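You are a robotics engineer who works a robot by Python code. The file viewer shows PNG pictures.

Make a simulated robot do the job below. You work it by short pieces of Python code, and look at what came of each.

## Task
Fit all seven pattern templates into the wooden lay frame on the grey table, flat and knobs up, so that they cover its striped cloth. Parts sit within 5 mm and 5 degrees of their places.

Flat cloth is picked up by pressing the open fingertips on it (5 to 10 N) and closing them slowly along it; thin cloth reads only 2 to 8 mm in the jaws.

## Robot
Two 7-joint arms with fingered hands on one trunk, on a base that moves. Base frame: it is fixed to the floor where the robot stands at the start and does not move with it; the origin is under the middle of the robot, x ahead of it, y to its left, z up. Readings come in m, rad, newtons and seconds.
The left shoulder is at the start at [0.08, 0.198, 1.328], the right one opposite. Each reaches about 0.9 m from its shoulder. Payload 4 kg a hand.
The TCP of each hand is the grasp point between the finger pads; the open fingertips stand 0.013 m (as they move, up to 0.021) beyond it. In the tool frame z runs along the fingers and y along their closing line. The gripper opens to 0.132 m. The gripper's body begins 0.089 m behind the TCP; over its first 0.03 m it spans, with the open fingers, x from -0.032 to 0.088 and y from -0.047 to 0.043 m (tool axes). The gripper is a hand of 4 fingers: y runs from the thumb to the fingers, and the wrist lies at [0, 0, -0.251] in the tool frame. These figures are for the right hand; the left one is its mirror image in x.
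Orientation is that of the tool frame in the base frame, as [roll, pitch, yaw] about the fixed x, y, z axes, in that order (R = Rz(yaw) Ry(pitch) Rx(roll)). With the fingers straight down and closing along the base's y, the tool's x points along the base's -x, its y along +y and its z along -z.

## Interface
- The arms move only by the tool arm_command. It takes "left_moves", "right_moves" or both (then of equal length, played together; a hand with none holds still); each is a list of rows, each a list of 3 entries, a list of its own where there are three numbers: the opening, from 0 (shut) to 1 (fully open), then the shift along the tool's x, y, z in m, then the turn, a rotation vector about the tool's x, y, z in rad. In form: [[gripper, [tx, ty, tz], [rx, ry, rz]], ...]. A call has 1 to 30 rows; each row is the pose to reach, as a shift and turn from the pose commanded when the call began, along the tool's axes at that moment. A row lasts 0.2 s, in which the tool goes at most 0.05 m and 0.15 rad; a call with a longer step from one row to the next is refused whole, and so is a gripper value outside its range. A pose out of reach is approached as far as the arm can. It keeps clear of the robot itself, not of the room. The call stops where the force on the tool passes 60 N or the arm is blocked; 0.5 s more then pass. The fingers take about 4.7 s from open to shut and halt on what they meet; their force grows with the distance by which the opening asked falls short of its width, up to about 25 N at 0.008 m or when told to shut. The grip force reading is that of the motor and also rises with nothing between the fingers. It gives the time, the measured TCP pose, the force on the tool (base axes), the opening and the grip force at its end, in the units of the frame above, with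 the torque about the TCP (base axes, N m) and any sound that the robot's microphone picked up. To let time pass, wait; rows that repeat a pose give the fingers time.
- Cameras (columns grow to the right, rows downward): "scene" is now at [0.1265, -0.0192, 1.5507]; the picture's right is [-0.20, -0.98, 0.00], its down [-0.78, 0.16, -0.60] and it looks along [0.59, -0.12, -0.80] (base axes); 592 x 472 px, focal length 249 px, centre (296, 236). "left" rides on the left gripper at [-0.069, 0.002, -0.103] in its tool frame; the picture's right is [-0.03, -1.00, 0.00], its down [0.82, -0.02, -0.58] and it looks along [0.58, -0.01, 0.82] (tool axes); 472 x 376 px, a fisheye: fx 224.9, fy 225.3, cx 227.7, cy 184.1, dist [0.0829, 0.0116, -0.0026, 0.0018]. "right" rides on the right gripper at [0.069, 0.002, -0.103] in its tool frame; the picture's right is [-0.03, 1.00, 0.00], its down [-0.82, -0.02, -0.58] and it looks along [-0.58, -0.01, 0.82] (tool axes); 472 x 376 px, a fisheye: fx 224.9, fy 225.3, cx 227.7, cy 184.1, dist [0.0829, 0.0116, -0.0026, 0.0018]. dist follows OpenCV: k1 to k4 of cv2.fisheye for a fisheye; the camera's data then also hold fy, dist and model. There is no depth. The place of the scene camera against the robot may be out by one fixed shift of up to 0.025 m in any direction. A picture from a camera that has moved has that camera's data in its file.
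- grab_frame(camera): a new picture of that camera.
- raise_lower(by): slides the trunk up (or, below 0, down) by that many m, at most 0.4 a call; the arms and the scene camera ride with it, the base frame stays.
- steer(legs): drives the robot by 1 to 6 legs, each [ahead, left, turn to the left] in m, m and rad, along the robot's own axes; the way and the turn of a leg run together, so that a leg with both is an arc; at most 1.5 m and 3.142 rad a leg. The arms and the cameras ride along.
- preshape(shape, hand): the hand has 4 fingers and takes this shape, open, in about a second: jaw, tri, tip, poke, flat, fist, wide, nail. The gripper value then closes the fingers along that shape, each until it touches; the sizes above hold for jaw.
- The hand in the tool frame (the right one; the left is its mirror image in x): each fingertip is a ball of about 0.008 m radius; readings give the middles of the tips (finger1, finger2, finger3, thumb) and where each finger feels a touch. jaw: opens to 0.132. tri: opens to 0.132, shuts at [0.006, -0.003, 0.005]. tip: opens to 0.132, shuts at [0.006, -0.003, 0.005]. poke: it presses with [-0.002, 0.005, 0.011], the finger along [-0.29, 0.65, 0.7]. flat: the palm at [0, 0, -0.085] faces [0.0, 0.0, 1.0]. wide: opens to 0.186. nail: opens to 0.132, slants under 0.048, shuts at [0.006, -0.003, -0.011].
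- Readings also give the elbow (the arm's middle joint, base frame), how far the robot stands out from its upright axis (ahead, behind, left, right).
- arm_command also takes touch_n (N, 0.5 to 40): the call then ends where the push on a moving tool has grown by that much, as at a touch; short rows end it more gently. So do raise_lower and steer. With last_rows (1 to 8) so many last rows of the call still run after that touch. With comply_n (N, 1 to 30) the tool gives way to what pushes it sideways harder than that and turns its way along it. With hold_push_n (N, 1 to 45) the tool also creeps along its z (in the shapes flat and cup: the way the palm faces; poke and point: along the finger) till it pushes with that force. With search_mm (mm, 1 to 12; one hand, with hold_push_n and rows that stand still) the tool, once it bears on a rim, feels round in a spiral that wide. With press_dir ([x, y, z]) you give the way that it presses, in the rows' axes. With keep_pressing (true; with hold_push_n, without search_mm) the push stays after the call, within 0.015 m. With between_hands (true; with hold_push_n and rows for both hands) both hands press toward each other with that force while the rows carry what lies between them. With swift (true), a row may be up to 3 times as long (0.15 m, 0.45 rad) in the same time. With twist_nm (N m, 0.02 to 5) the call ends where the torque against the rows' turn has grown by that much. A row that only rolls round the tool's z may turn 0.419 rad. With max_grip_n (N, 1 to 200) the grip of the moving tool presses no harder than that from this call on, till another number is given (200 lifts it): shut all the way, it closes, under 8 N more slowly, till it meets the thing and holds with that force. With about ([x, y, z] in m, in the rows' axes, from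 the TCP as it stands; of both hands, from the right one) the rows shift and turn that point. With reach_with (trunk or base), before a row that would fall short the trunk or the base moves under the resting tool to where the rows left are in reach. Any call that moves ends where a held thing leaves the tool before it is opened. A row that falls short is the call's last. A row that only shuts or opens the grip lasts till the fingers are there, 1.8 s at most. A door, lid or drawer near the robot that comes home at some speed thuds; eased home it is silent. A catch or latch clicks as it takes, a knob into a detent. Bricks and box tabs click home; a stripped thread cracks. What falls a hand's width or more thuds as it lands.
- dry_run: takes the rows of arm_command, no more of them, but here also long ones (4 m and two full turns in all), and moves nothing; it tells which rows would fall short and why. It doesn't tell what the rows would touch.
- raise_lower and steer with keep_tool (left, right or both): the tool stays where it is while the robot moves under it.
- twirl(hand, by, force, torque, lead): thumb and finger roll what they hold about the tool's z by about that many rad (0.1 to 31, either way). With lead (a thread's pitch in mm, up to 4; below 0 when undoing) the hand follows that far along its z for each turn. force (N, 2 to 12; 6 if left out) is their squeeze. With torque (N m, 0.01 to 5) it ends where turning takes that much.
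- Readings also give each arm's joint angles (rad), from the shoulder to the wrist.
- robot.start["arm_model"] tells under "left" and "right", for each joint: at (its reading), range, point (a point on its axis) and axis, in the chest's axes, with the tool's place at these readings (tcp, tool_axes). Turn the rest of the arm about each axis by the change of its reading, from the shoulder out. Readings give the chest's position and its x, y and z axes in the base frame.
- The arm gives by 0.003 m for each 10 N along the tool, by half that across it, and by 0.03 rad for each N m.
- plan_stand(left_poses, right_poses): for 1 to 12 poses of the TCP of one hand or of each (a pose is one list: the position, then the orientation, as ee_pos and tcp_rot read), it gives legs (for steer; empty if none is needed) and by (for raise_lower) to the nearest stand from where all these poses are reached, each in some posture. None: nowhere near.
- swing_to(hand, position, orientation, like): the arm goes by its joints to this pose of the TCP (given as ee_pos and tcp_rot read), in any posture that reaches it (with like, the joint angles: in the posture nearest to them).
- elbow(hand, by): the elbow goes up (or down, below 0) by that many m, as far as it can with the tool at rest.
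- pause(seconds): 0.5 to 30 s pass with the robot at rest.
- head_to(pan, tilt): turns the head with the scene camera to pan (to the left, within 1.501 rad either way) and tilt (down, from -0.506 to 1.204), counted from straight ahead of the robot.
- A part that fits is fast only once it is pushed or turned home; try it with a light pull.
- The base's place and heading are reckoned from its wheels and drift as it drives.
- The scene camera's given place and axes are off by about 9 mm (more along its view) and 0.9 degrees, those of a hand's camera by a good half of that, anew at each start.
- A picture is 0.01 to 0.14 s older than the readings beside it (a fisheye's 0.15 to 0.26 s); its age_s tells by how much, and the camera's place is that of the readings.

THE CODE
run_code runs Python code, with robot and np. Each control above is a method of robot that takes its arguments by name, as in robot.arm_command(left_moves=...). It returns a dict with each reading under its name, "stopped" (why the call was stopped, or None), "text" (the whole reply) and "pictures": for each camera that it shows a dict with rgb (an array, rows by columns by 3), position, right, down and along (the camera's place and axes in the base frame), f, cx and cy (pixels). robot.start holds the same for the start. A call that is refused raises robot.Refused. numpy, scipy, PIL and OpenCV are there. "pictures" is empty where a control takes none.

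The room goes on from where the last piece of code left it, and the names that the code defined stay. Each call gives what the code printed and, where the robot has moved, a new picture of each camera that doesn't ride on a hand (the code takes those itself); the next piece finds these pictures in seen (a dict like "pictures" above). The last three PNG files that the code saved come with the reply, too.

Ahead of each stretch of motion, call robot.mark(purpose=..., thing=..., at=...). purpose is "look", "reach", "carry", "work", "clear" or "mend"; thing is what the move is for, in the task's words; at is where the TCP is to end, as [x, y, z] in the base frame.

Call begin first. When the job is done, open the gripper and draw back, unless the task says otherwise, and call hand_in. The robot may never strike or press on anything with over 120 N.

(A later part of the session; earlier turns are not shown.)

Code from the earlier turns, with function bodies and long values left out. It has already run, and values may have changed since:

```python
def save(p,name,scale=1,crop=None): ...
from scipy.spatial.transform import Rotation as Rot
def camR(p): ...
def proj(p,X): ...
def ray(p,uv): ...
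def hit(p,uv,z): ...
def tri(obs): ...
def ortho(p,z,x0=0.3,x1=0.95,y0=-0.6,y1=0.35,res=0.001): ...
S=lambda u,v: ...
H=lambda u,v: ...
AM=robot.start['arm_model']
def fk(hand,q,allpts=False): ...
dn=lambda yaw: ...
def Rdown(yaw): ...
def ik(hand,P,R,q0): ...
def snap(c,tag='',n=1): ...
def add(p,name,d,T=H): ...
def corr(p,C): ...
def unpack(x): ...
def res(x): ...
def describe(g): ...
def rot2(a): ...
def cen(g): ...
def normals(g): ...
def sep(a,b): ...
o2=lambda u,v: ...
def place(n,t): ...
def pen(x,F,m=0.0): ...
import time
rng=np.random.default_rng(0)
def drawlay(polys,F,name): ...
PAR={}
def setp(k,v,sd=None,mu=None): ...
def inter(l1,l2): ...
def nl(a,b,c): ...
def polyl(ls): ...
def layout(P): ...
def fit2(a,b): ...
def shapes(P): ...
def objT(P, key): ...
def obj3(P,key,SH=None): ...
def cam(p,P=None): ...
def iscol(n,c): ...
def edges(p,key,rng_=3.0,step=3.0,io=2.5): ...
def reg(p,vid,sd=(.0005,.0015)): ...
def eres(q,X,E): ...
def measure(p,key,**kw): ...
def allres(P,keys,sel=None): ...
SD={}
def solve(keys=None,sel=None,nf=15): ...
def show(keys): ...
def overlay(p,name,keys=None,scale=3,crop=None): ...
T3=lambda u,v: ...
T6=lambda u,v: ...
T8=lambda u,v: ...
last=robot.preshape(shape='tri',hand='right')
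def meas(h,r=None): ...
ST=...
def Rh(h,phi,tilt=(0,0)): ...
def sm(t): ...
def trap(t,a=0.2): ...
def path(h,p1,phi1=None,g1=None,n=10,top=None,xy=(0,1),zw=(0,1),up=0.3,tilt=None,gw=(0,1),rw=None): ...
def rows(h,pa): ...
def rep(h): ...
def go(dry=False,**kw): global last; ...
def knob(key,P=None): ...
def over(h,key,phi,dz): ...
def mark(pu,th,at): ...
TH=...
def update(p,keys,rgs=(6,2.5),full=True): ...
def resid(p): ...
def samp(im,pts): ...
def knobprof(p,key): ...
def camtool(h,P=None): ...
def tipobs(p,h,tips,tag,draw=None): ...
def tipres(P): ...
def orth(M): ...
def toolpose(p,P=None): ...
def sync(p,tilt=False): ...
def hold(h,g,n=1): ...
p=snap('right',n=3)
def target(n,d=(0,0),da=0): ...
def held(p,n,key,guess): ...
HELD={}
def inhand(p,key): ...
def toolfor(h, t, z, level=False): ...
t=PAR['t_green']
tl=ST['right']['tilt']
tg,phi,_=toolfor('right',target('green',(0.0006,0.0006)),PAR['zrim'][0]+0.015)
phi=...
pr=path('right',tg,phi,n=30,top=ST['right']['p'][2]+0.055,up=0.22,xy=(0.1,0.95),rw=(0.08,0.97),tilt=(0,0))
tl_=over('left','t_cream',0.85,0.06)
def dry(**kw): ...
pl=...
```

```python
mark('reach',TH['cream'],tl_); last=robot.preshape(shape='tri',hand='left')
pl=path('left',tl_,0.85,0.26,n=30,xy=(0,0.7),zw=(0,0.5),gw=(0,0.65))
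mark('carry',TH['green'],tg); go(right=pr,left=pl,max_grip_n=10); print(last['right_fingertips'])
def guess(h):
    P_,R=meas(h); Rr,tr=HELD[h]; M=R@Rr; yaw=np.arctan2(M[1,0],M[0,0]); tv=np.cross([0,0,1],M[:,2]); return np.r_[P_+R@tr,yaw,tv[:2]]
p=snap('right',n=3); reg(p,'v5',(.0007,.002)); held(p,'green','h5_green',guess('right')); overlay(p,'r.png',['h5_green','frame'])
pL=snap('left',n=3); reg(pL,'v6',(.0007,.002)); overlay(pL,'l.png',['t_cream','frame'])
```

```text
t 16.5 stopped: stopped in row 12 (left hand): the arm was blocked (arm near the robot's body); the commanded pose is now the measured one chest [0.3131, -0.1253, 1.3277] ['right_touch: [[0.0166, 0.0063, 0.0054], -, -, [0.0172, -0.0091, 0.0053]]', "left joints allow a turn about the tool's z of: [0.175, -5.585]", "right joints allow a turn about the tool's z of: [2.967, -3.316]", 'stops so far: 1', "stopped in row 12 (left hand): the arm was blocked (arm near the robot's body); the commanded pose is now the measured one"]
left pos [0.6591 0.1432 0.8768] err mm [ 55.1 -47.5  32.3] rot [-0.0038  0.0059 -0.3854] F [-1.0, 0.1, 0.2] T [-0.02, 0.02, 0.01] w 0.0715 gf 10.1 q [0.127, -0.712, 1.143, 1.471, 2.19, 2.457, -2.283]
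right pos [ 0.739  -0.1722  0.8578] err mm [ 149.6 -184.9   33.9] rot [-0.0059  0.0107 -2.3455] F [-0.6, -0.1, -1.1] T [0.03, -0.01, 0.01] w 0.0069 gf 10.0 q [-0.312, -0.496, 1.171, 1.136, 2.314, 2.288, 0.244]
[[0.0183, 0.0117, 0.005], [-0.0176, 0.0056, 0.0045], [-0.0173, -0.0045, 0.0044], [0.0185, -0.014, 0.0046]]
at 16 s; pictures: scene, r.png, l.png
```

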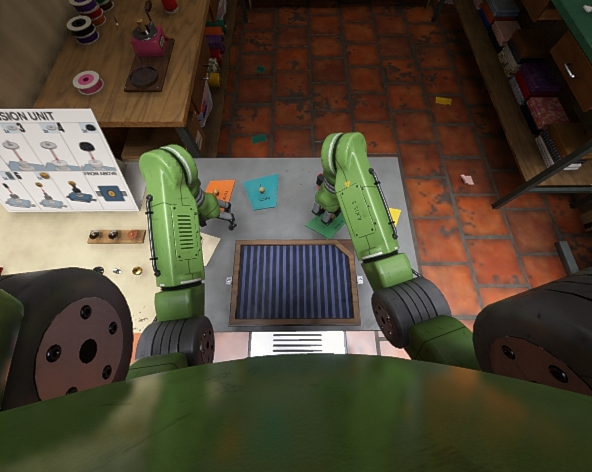

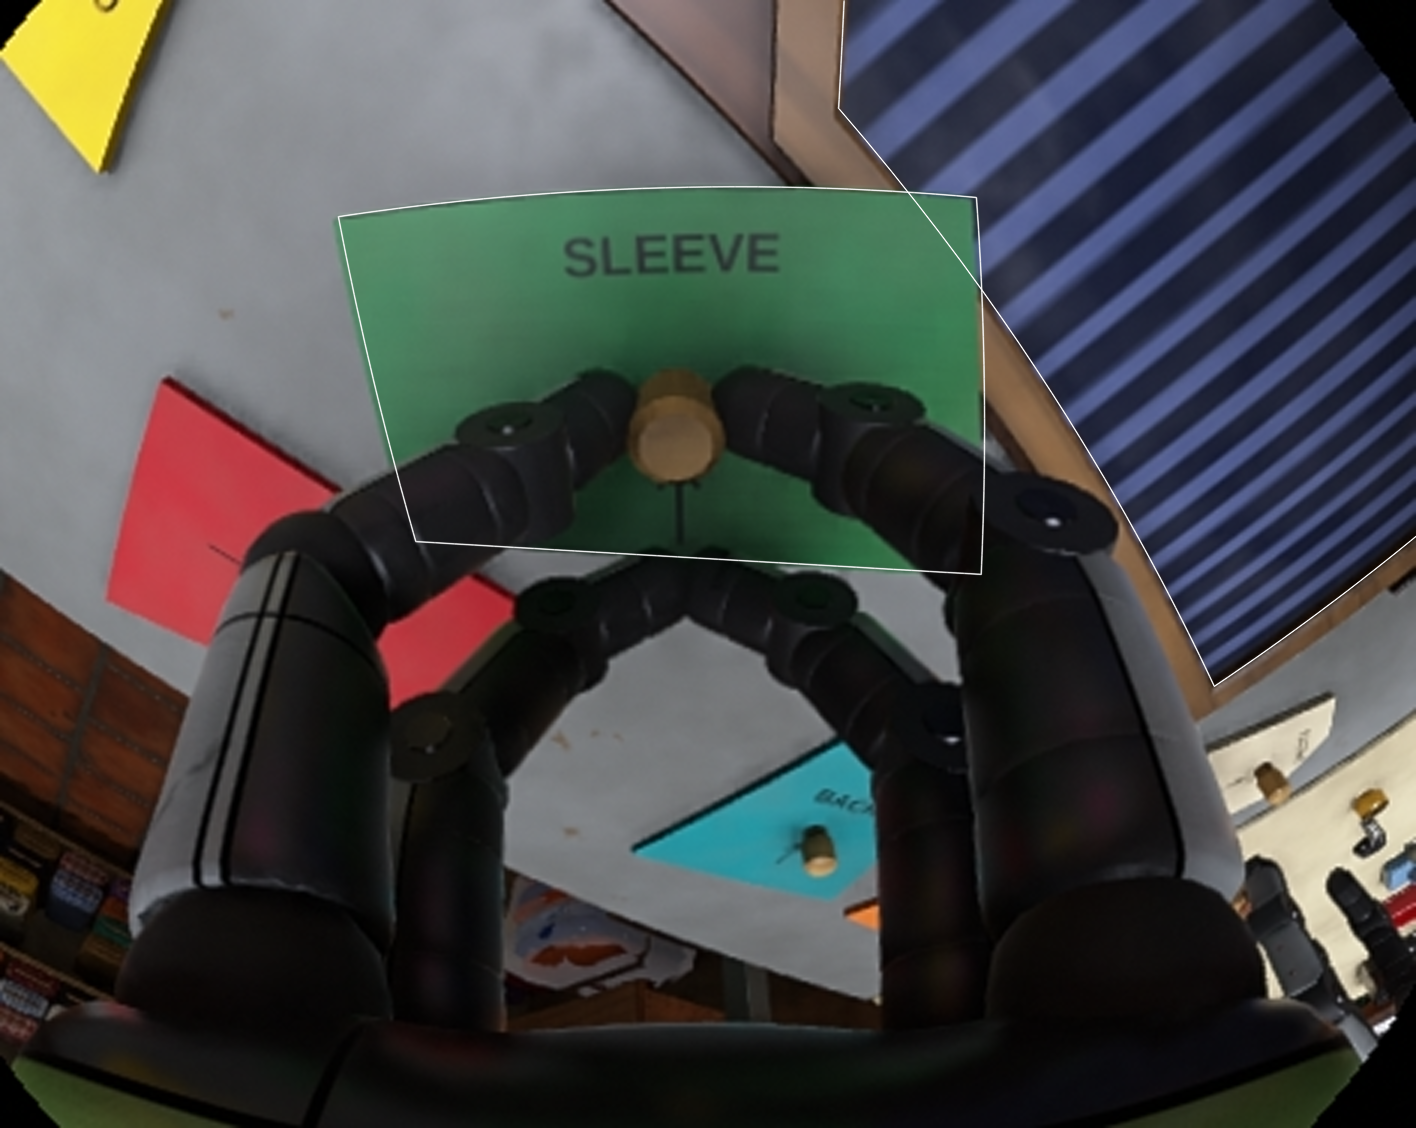

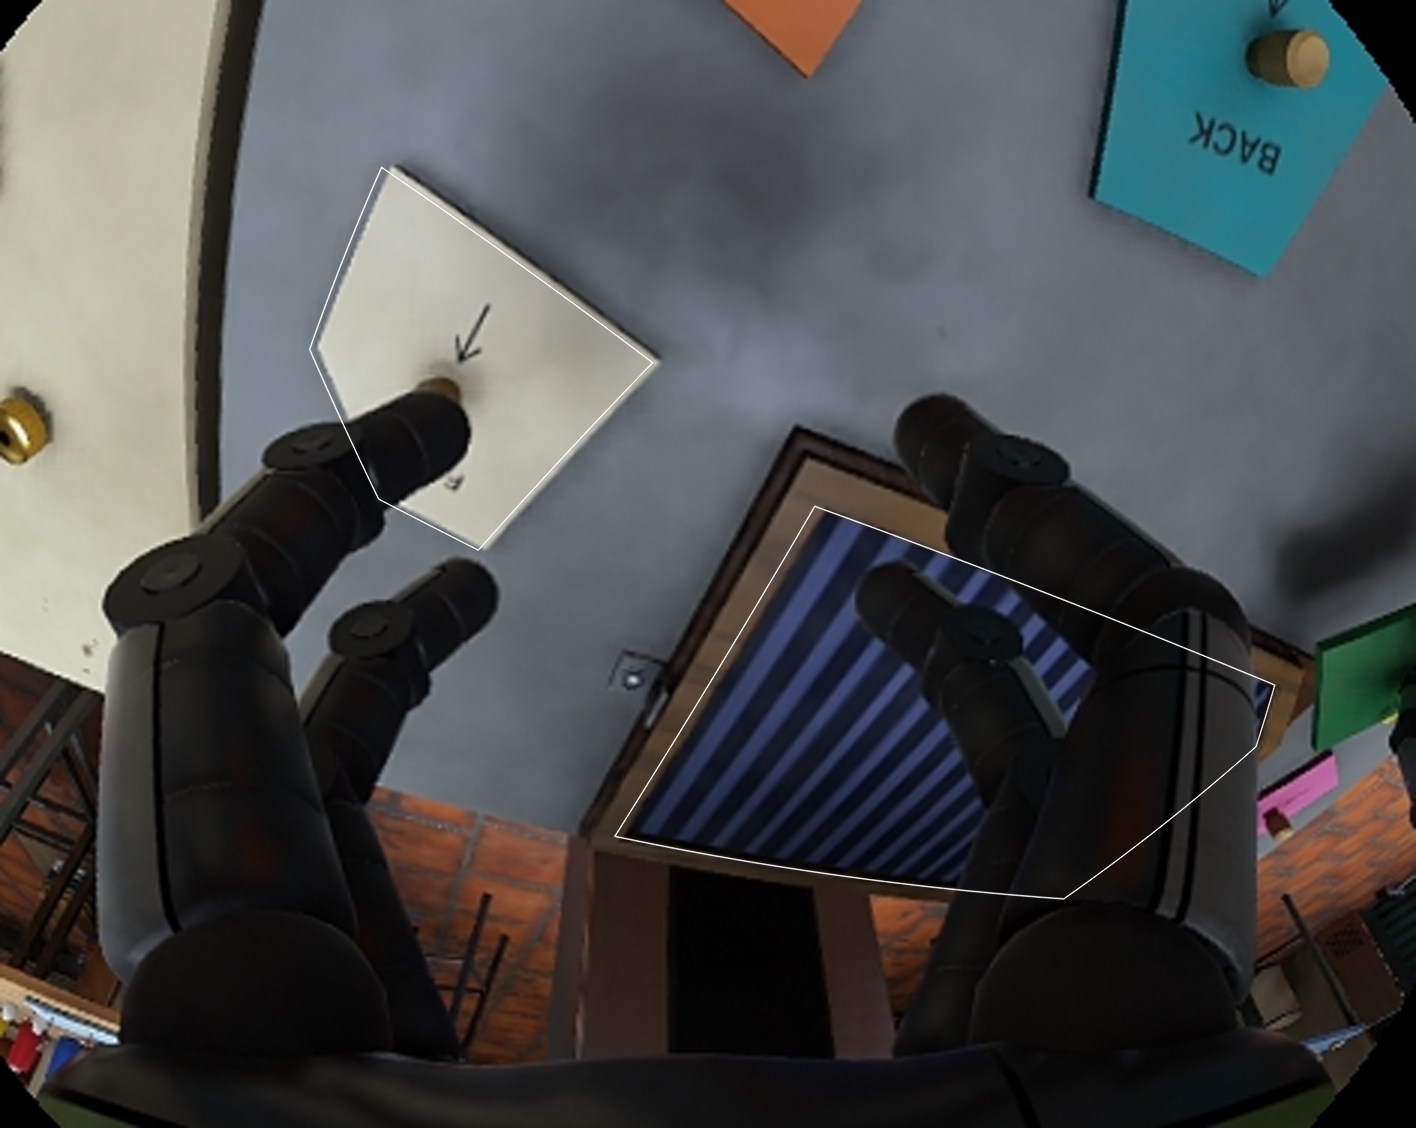

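```python
def resync(h,phi_near):
    P_,R=meas(h); e=Rot.from_matrix(R@Rh(h,phi_near).T).as_rotvec(); phi=phi_near+e[2]; e=Rot.from_matrix(R@Rh(h,phi).T).as_rotvec()
    ST[h].update(p=P_,phi=phi+e[2],tilt=e[:2])
resync('left',0.46); resync('right',4.05); ST['left']['g']=0.54; print(ST)
update(p,['h5_green','frame','t_red','t_yellow','t_teal','t_cream'],full=False); update(pL,['frame','t_cream','t_teal','t_orange','t_pink'])
inhand(p,'h5_green'); show(['right','left','zt','zrim','fpose','fdim','gap','v1left','v5','v6'])
print(last['left_elbow'],fk('left',last['left_joint angles'],True)[2])
def posture(h,tcp,j2):
    ch=np.array(last['chest position']); A=np.array(last['chest axes']); w=A@(np.array(tcp)+[0,0,0.2513]-ch)-np.array(AM[h]['point'][1]); d=np.hypot(w[0],w[1]); j1=np.arctan2(w[1],w[0])
    a=0.168*np.array([np.sin(j2),-np.cos(j2)]); v=np.array([d,w[2]])-a; D=np.linalg.norm(v); c=(0.1718**2+D*D-0.3072**2)/(2*0.1718*D)
    if abs(c)>1: return None
    an=np.arctan2(v[1],v[0])-np.arccos(c); e=a+0.1718*np.array([np.cos(an),np.sin(an)])
    return round(j1,2),a.round(3),e.round(3),'j3',round(an+np.pi/2-j2-0.213,2)
for tcp in (ST['left']['p'],tl_,tl_-[0,0,0.042]):
    for j2 in (-0.7,-0.5,-0.3,-0.15): print(tcp,j2,posture('left',tcp,j2))
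```

```text
{'right': {'p': array([ 0.739 , -0.1722,  0.8578]), 'phi': np.float64(4.046185307179811), 'tilt': array([0.0059, 0.0075]), 'g': np.float64(0.0)}, 'left': {'p': array([0.6591, 0.1432, 0.8768]), 'phi': np.float64(0.4645905792936206), 'tilt': array([-0.0026,  0.0065]), 'g': 0.54}}
{'h5_green': 111, 'frame': 74, 't_red': 78, 't_yellow': 29, 't_teal': 54, 't_cream': 25}
{'frame': 61, 't_cream': 100, 't_teal': 63, 't_orange': 16, 't_pink': 18}
(np.float64(523.8780707730547), 3490)
in hand knob [ 0.0165 -0.0006  0.0176] pose [ 0.7279 -0.1842  0.8402 -2.2408  0.0028  0.0136] sd [0.0004 0.0005 0.0005 0.0052 0.0072 0.0188]
right [-0.0011  0.002   0.0041 -0.0036  0.0064  0.0014] +- [0.0002 0.0002 0.0003 0.0011 0.0011 0.0011]
left [ 0.0018 -0.0009  0.0043 -0.0007  0.0011  0.0117] +- [0.0003 0.0003 0.0003 0.0017 0.0015 0.0013]
zt [0.7848] +- [0.0005]
zrim [0.7915] +- [0.0005]
fpose [ 0.5493 -0.0934  0.1043] +- [0.0004 0.0004 0.0017]
fdim [0.2138 0.3244 0.041  0.0411] +- [0.0005 0.0005 0.0004 0.0004]
gap [0.0005 0.0021] +- [0.0002 0.0004]
v1left [ 0.0001 -0.0005 -0.001  -0.0005  0.0003 -0.0002] +- [0.0004 0.0004 0.0004 0.0011 0.0012 0.0011]
v5 [-0.0015  0.0001 -0.     -0.0018 -0.0001  0.0003] +- [0.0003 0.0004 0.0003 0.001  0.0012 0.001 ]
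v6 [-0.0006  0.0014  0.0002  0.0009 -0.     -0.0007] +- [0.0005 0.0005 0.0004 0.0013 0.0015 0.0012]
[0.3674, 0.0765, 1.0646] [[ 0.0785  0.1975  0.1003]
 [ 0.0786  0.1975  0.0002]
 [-0.0301  0.1836 -0.1271]
 [ 0.0721  0.1967 -0.2644]
 [ 0.1753  0.2098 -0.2666]
 [ 0.3699  0.2346 -0.199 ]
 [ 0.3696  0.2346 -0.269 ]]
[0.6591 0.1432 0.8768] -0.7 (np.float64(0.12), array([-0.108, -0.128]), array([-0.006, -0.266]), 'j3', np.float64(1.13))
[0.6591 0.1432 0.8768] -0.5 (np.float64(0.12), array([-0.081, -0.147]), array([ 0.003, -0.297]), 'j3', np.float64(0.8))
[0.6591 0.1432 0.8768] -0.3 (np.float64(0.12), array([-0.05, -0.16]), array([ 0.012, -0.321]), 'j3', np.float64(0.45))
[0.6591 0.1432 0.8768] -0.15 (np.float64(0.12), array([-0.025, -0.166]), array([ 0.017, -0.333]), 'j3', np.float64(0.19))
[0.604  0.1907 0.8445] -0.7 (np.float64(0.35), array([-0.108, -0.128]), array([-0.044, -0.288]), 'j3', np.float64(0.87))
[0.604  0.1907 0.8445] -0.5 (np.float64(0.35), array([-0.081, -0.147]), array([-0.038, -0.314]), 'j3', np.float64(0.54))
[0.604  0.1907 0.8445] -0.3 (np.float64(0.35), array([-0.05, -0.16]), array([-0.033, -0.331]), 'j3', np.float64(0.18))
[0.604  0.1907 0.8445] -0.15 (np.float64(0.35), array([-0.025, -0.166]), array([-0.031, -0.338]), 'j3', np.float64(-0.1))
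[0.604  0.1907 0.8025] -0.7 (np.float64(0.35), array([-0.108, -0.128]), array([-0.049, -0.29 ]), 'j3', np.float64(0.84))
[0.604  0.1907 0.8025] -0.5 (np.float64(0.35), array([-0.081, -0.147]), array([-0.047, -0.316]), 'j3', np.float64(0.49))
[0.604  0.1907 0.8025] -0.3 (np.float64(0.35), array([-0.05, -0.16]), array([-0.044, -0.332]), 'j3', np.float64(0.12))
[0.604  0.1907 0.8025] -0.15 (np.float64(0.35), array([-0.025, -0.166]), array([-0.043, -0.337]), 'j3', np.float64(-0.17))
at 16 s; pictures: none, as the robot has not moved
```

```python
mark('reach',TH['cream'],tl_)
last=robot.elbow(hand='left',by=-0.065); print(last['stopped'],last['left_elbow'],last['chest position']); rep('left'); rep('right')
def toolfor0(h,t,z,ccw=None):
    tl=ST[h]['tilt']; ST[h]['tilt']=np.zeros(2); tg,phi,_=toolfor(h,t,z); ST[h]['tilt']=tl
    if ccw is True and phi<ST[h]['phi']: phi+=2*np.pi
    if ccw is False and phi>ST[h]['phi']: phi-=2*np.pi
    return tg,phi
tg,phi=toolfor0('right',target('green',(0.0006,0.0006)),PAR['zrim'][0]+0.015,True)
pr=path('right',tg,phi,n=20,xy=(0,0.93),zw=(0.55,1),rw=(0,0.95),tilt=(0,0))
tl_=over('left','t_cream',0.85,0.05); pl=path('left',tl_,0.85,0.24,n=20,xy=(0,0.6),zw=(0,0.5),gw=(0,0.5),tilt=(0,0))
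dry(left=pl,right=pr)
```

```text
None [0.3675, 0.0769, 1.0578] [0.3146, -0.1265, 1.3265]
left pos [0.6587 0.1434 0.877 ] err mm [-0.4  0.2  0.2] rot [ 0.0004 -0.0009  0.001 ] F [0.2, 1.3, 0.2] T [-0.03, 0.01, 0.0] w 0.0716 gf 0.2 q [0.129, -0.698, 1.119, 1.497, 2.168, 2.489, -2.307]
right pos [ 0.7386 -0.172   0.8582] err mm [-0.4  0.2  0.4] rot [-0.0012 -0.0016 -0.    ] F [0.1, -0.7, 0.0] T [-0.05, -0.03, 0.03] w 0.0069 gf 9.6 q [-0.312, -0.51, 1.201, 1.119, 2.318, 2.283, 0.248]
['every row is in reach']
at 17 s; pictures: scene
```

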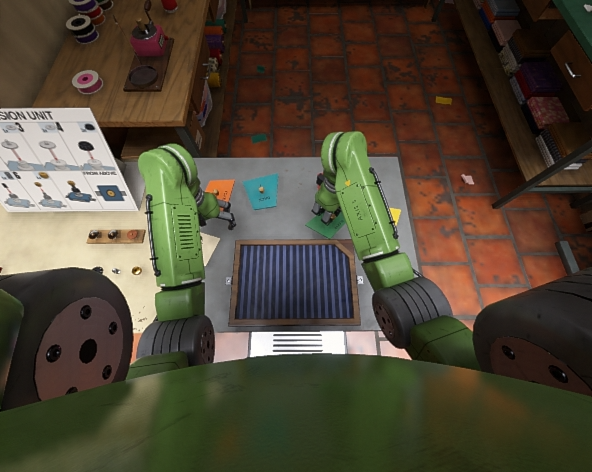

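```python
print(last['text'])
s=ST['left']
for nm,tgt in [('cream+3cm',tl_+[0,0.03,0]),('cream+8cm',tl_+[0,0.08,0]),('cream-4x',tl_+[-0.04,0,0]),('orange',over('left','t_orange',0.85,0.06))]:
    q=path('left',tgt,0.85,0.24,n=20,xy=(0,0.6),zw=(0,0.5),gw=(0,0.5),tilt=(0,0)); print(nm); dry(left=q); dry(left=q,right=pr)
print('still'); dry(right=pr)
```

```text
time_s: 17.4
left_ee_pos: [0.6587, 0.1434, 0.877]
left_tcp_rot: [3.141, -0.006, -2.676]
left_contact_force: [0.2, 1.3, 0.2]
left_wrist_torque: [-0.03, 0.01, 0.0]
left_grip_width: 0.0716
left_grip_force: 0.2
left_shape: tri
left_fingertips: [[-0.0176, 0.0441, 0.0043], [0.0184, 0.0438, 0.0052], [0.0181, -0.0442, 0.0057], [-0.0182, -0.0437, 0.0046]]
left_joint angles: [0.129, -0.698, 1.119, 1.497, 2.168, 2.489, -2.307]
left_elbow: [0.3675, 0.0769, 1.0578]
left hand out of reach, approached as far as the arm can: row 1
right_ee_pos: [0.7386, -0.172, 0.8582]
right_tcp_rot: [3.134, 0.0, -2.237]
right_contact_force: [0.1, -0.7, 0.0]
right_wrist_torque: [-0.05, -0.03, 0.03]
right_grip_width: 0.0069
right_grip_force: 9.6
right_shape: tri
right_fingertips: [[0.0183, 0.0117, 0.005], [-0.0176, 0.0056, 0.0045], [-0.0173, -0.0045, 0.0044], [0.0185, -0.014, 0.0046]]
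right_touch: [[0.017, 0.0065, 0.0056], -, -, [0.0174, -0.0094, 0.0039]]
right_joint angles: [-0.312, -0.51, 1.201, 1.119, 2.318, 2.283, 0.248]
right_elbow: [0.4584, -0.2953, 1.0753]
trunk travel left (down, up): [-0.738, 0.102]
robot x, y, heading: [0.3141, -0.1241, 0.097]
stands out: [0.479, 0.275, 0.311, 0.292]
chest position: [0.3146, -0.1265, 1.3265]
chest axes: [[0.9953, 0.0965, -0.0012], [-0.0965, 0.9953, -0.0003], [0.0012, 0.0004, 1.0]]
head pan, tilt: [0.002, 1.201]
stops so far: 1
cream+3cm
['every row is in reach']
['every row is in reach']
cream+8cm
['every row is in reach']
['every row is in reach']
cream-4x
['every row is in reach']
['every row is in reach']
orange
['every row is in reach']
['every row is in reach']
still
['every row is in reach']
at 17 s; pictures: scene
```

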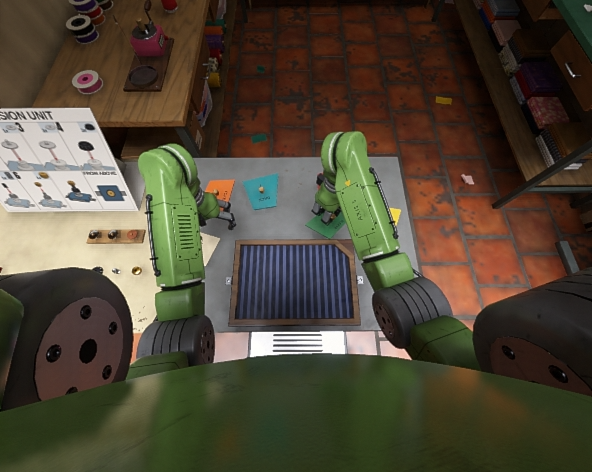

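```python
def dq(**kw):
    t=robot.dry_run(**{h+'_moves':rows(h,v) for h,v in kw.items()})['text']; return ' | '.join(l for l in t.split('\n') if 'fingertips' not in l)
q=path('right',[0.6,0.14,0.83],ST['right']['phi']+1,n=30); print([np.round(w['p'][:2],3).tolist() for w in q[12:26]]); print(dq(right=q))
t0=time.time()
for i in range(8):
    q=path('left',tl_+rng.normal(0,0.01,3),0.85,0.24,n=20,xy=(0,rng.uniform(.4,.9)),zw=(0,rng.uniform(.4,1)),gw=(0,0.5),tilt=(0,0)); print(dq(left=q,right=pr))
for tgt in ([0.5,0.2,0.84],[0.6,0.19,0.92],[0.55,0.3,0.84]):
    print(tgt,dq(left=path('left',tgt,1.5,n=20)))
print(time.time()-t0)
```

```text
[[0.683, -0.046], [0.676, -0.031], [0.67, -0.016], [0.663, -0.001], [0.656, 0.014], [0.65, 0.028], [0.643, 0.043], [0.636, 0.058], [0.63, 0.073], [0.624, 0.087], [0.618, 0.1], [0.613, 0.11], [0.609, 0.119], [0.606, 0.127]]
right hand would fall short: row 20, 21, 22, 23, 24, 25, 26, 27, 28, 29, 30 (row 20: the arm would meet the other arm; short by 0.008 m and 0.017 rad; no clear posture reaches the last pose from here; it does with the base 0.0 m ahead and 0.1 to the left; it does with the tool turned by [0.489, 0.175, 0.0] rad about the base axes; with reach_with the robot looks for a place from which the rows are in reach)
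every row is in reach
every row is in reach
every row is in reach
every row is in reach
every row is in reach
every row is in reach
every row is in reach
every row is in reach
[0.5, 0.2, 0.84] left hand would fall short: row 15, 16, 17, 18, 19, 20 (row 15: the arm would meet the robot's body; short by 0.006 m and 0.035 rad; no clear posture reaches the last pose from here; it does with the base 0.1 m ahead and 0.0 to the left; it does with the tool turned by [-0.192, -0.175, 0.0] rad about the base axes; with reach_with the robot looks for a place from which the rows are in reach)
[0.6, 0.19, 0.92] left hand would fall short: row 14, 15, 16, 17, 18, 19, 20 (row 14: the arm would meet the robot's body; short by 0.006 m and 0.052 rad; the last pose is in reach with the trunk moved by 0.05 m; with reach_with the robot looks for a place from which the rows are in reach)
[0.55, 0.3, 0.84] every row is in reach
4.462348222732544
at 17 s; pictures: scene
```

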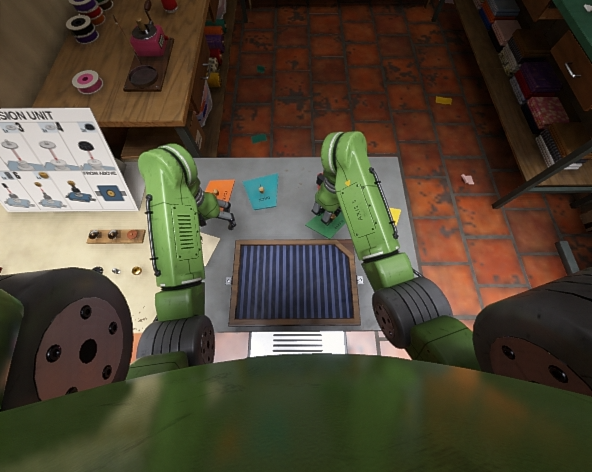

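```python
def go(**kw):
    global last
    pa={h:kw.pop(h) for h in ('left','right') if h in kw}; a={h+'_moves':rows(h,v) for h,v in pa.items()}
    last=robot.arm_command(**a,**kw)
    print('t',last['time_s'],'chest',last['chest position'],[l for l in last['text'].split('\n') if l.split(':')[0] not in robot.start and 'joints allow' not in l and 'stops so far' not in l])
    for h,v in pa.items():
        if last['stopped']:
            P_,R=meas(h); w=min(v,key=lambda w:np.linalg.norm(w['p']-P_)+0.1*np.linalg.norm(Rh(h,w['phi'])-R)); ST[h]=dict(w); resync(h,w['phi'])
        else: ST[h]=dict(v[-1])
        rep(h)
    return not last['stopped']
pl=path('left',tl_,0.85,0.24,n=20,xy=(0,0.6),zw=(0,0.4),gw=(0,0.5),tilt=(0,0))
px=path('left',tl_,0.85,0.24,n=20,xy=(0.2,0.95))
for a,b in zip(pl,px): a['p'][0]=b['p'][0]
assert dry(left=pl,right=pr)
mark('carry',TH['green'],tg); go(right=pr,left=pl)
p=snap('right',n=3); reg(p,'v7',(.0007,.002)); held(p,'green','h7_green',guess('right')); overlay(p,'r.png',['h7_green','frame'])
pL=snap('left',n=3); reg(pL,'v8',(.0007,.002)); overlay(pL,'l.png',['t_cream','frame'])
```

```text
['every row is in reach']
t 22.3 chest [0.3131, -0.1264, 1.3258] ['right_touch: [[0.0173, 0.0064, 0.0051], -, -, [0.0168, -0.0089, 0.0056]]']
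left pos [0.6032 0.1887 0.8348] err mm [-1.8 -1.3  0. ] rot [ 0.0019 -0.0009  0.0036] F [0.2, -0.5, -0.3] T [-0.02, 0.02, 0.04] w 0.0311 gf 0.1 q [0.353, -0.726, 0.88, 1.688, 2.285, 2.323, -2.025]
right pos [0.5892 0.0106 0.8231] err mm [-0.5 -0.7 -1. ] rot [ 0.0024  0.0023 -0.0049] F [-0.4, 0.8, -0.2] T [0.01, 0.0, 0.02] w 0.0069 gf 10.0 q [-0.976, -0.503, 1.3, 0.852, 2.471, 2.021, -1.276]
at 22 s; pictures: scene, r.png, l.png
```

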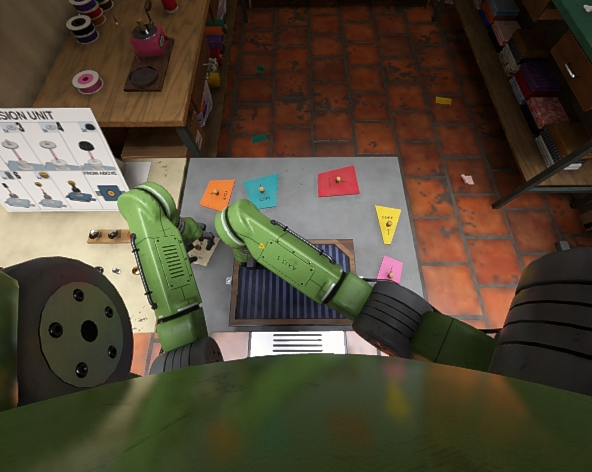

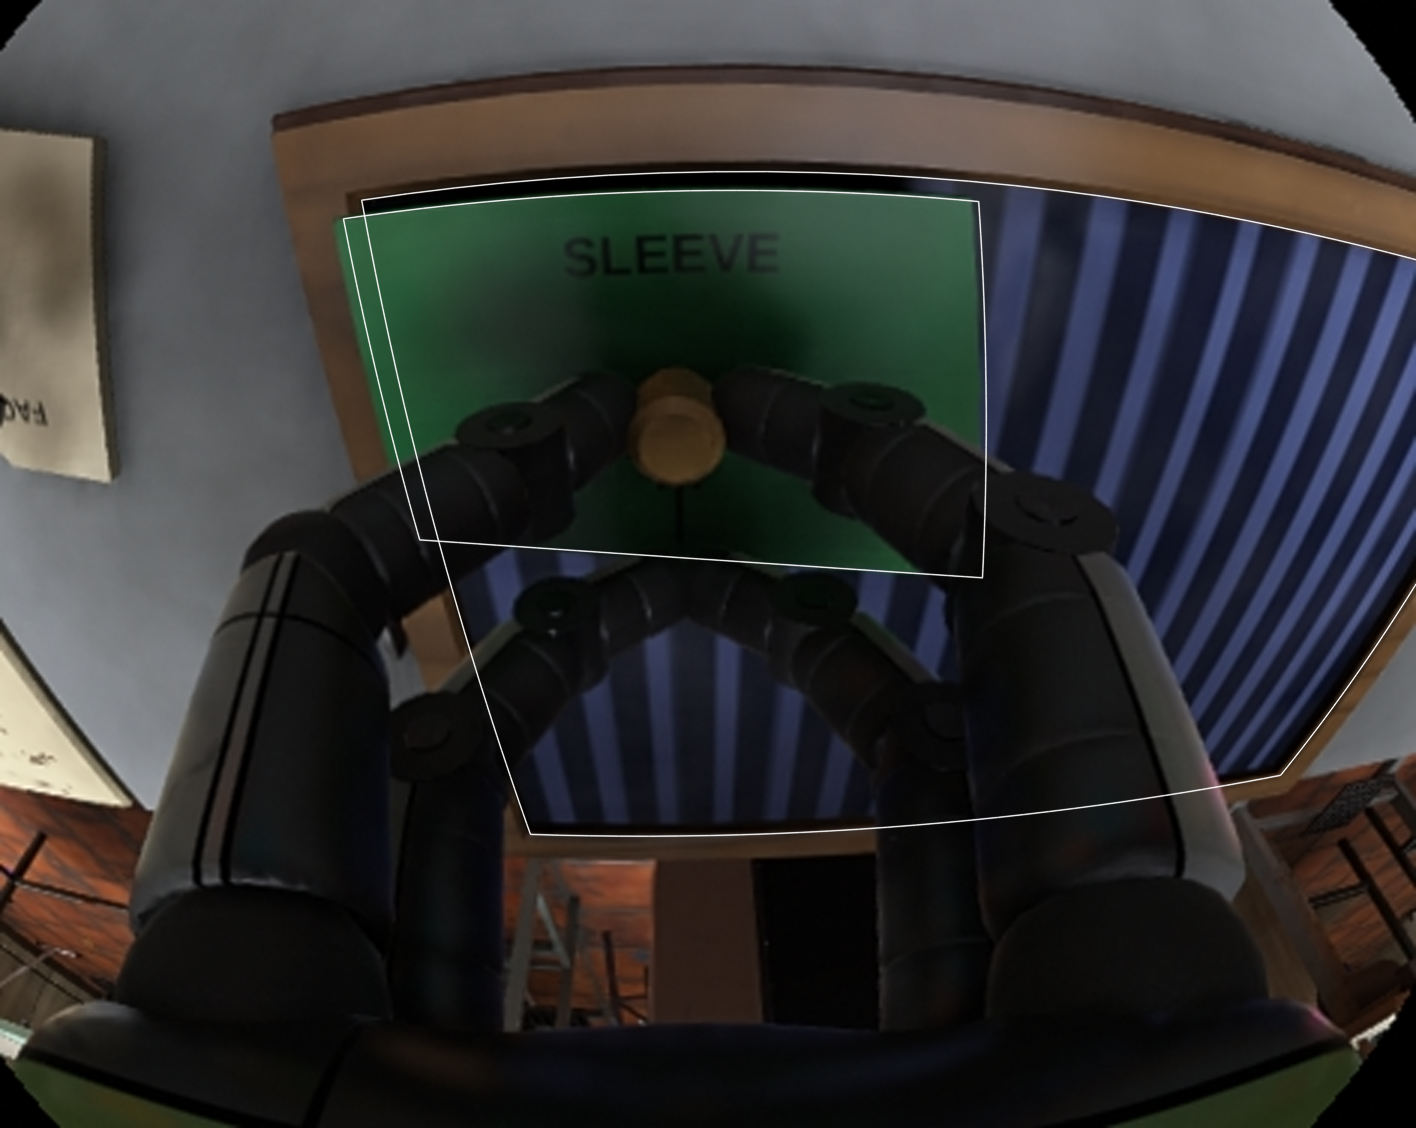

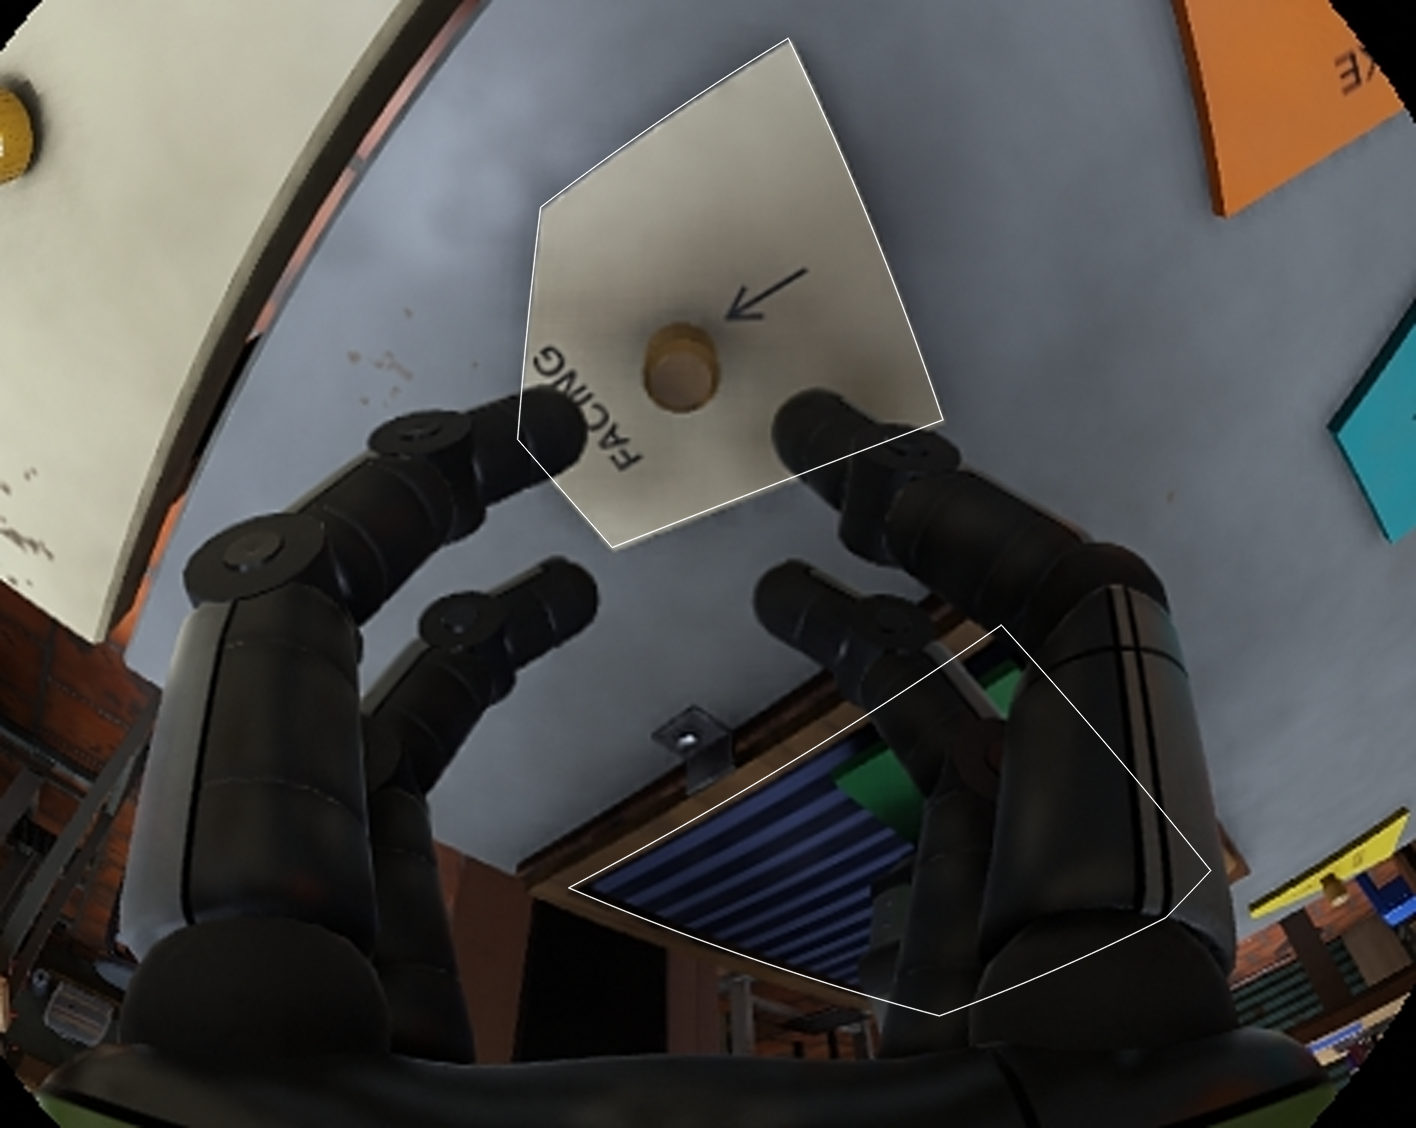

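```python
def bright(p,name,scale,crop,g=0.55):
    save((255*(p['rgb']/255.)**g).astype(np.uint8),name,scale,crop)
p['rgb']=snap('right',n=8)['rgb']
bright(p,'k.png',10,(85,25,205,120)); bright(p,'k2.png',8,(290,30,472,130)); bright(pL,'l.png',8,(165,190,350,345))
```

```text
at 22 s; pictures: k.png, k2.png, l.png
```

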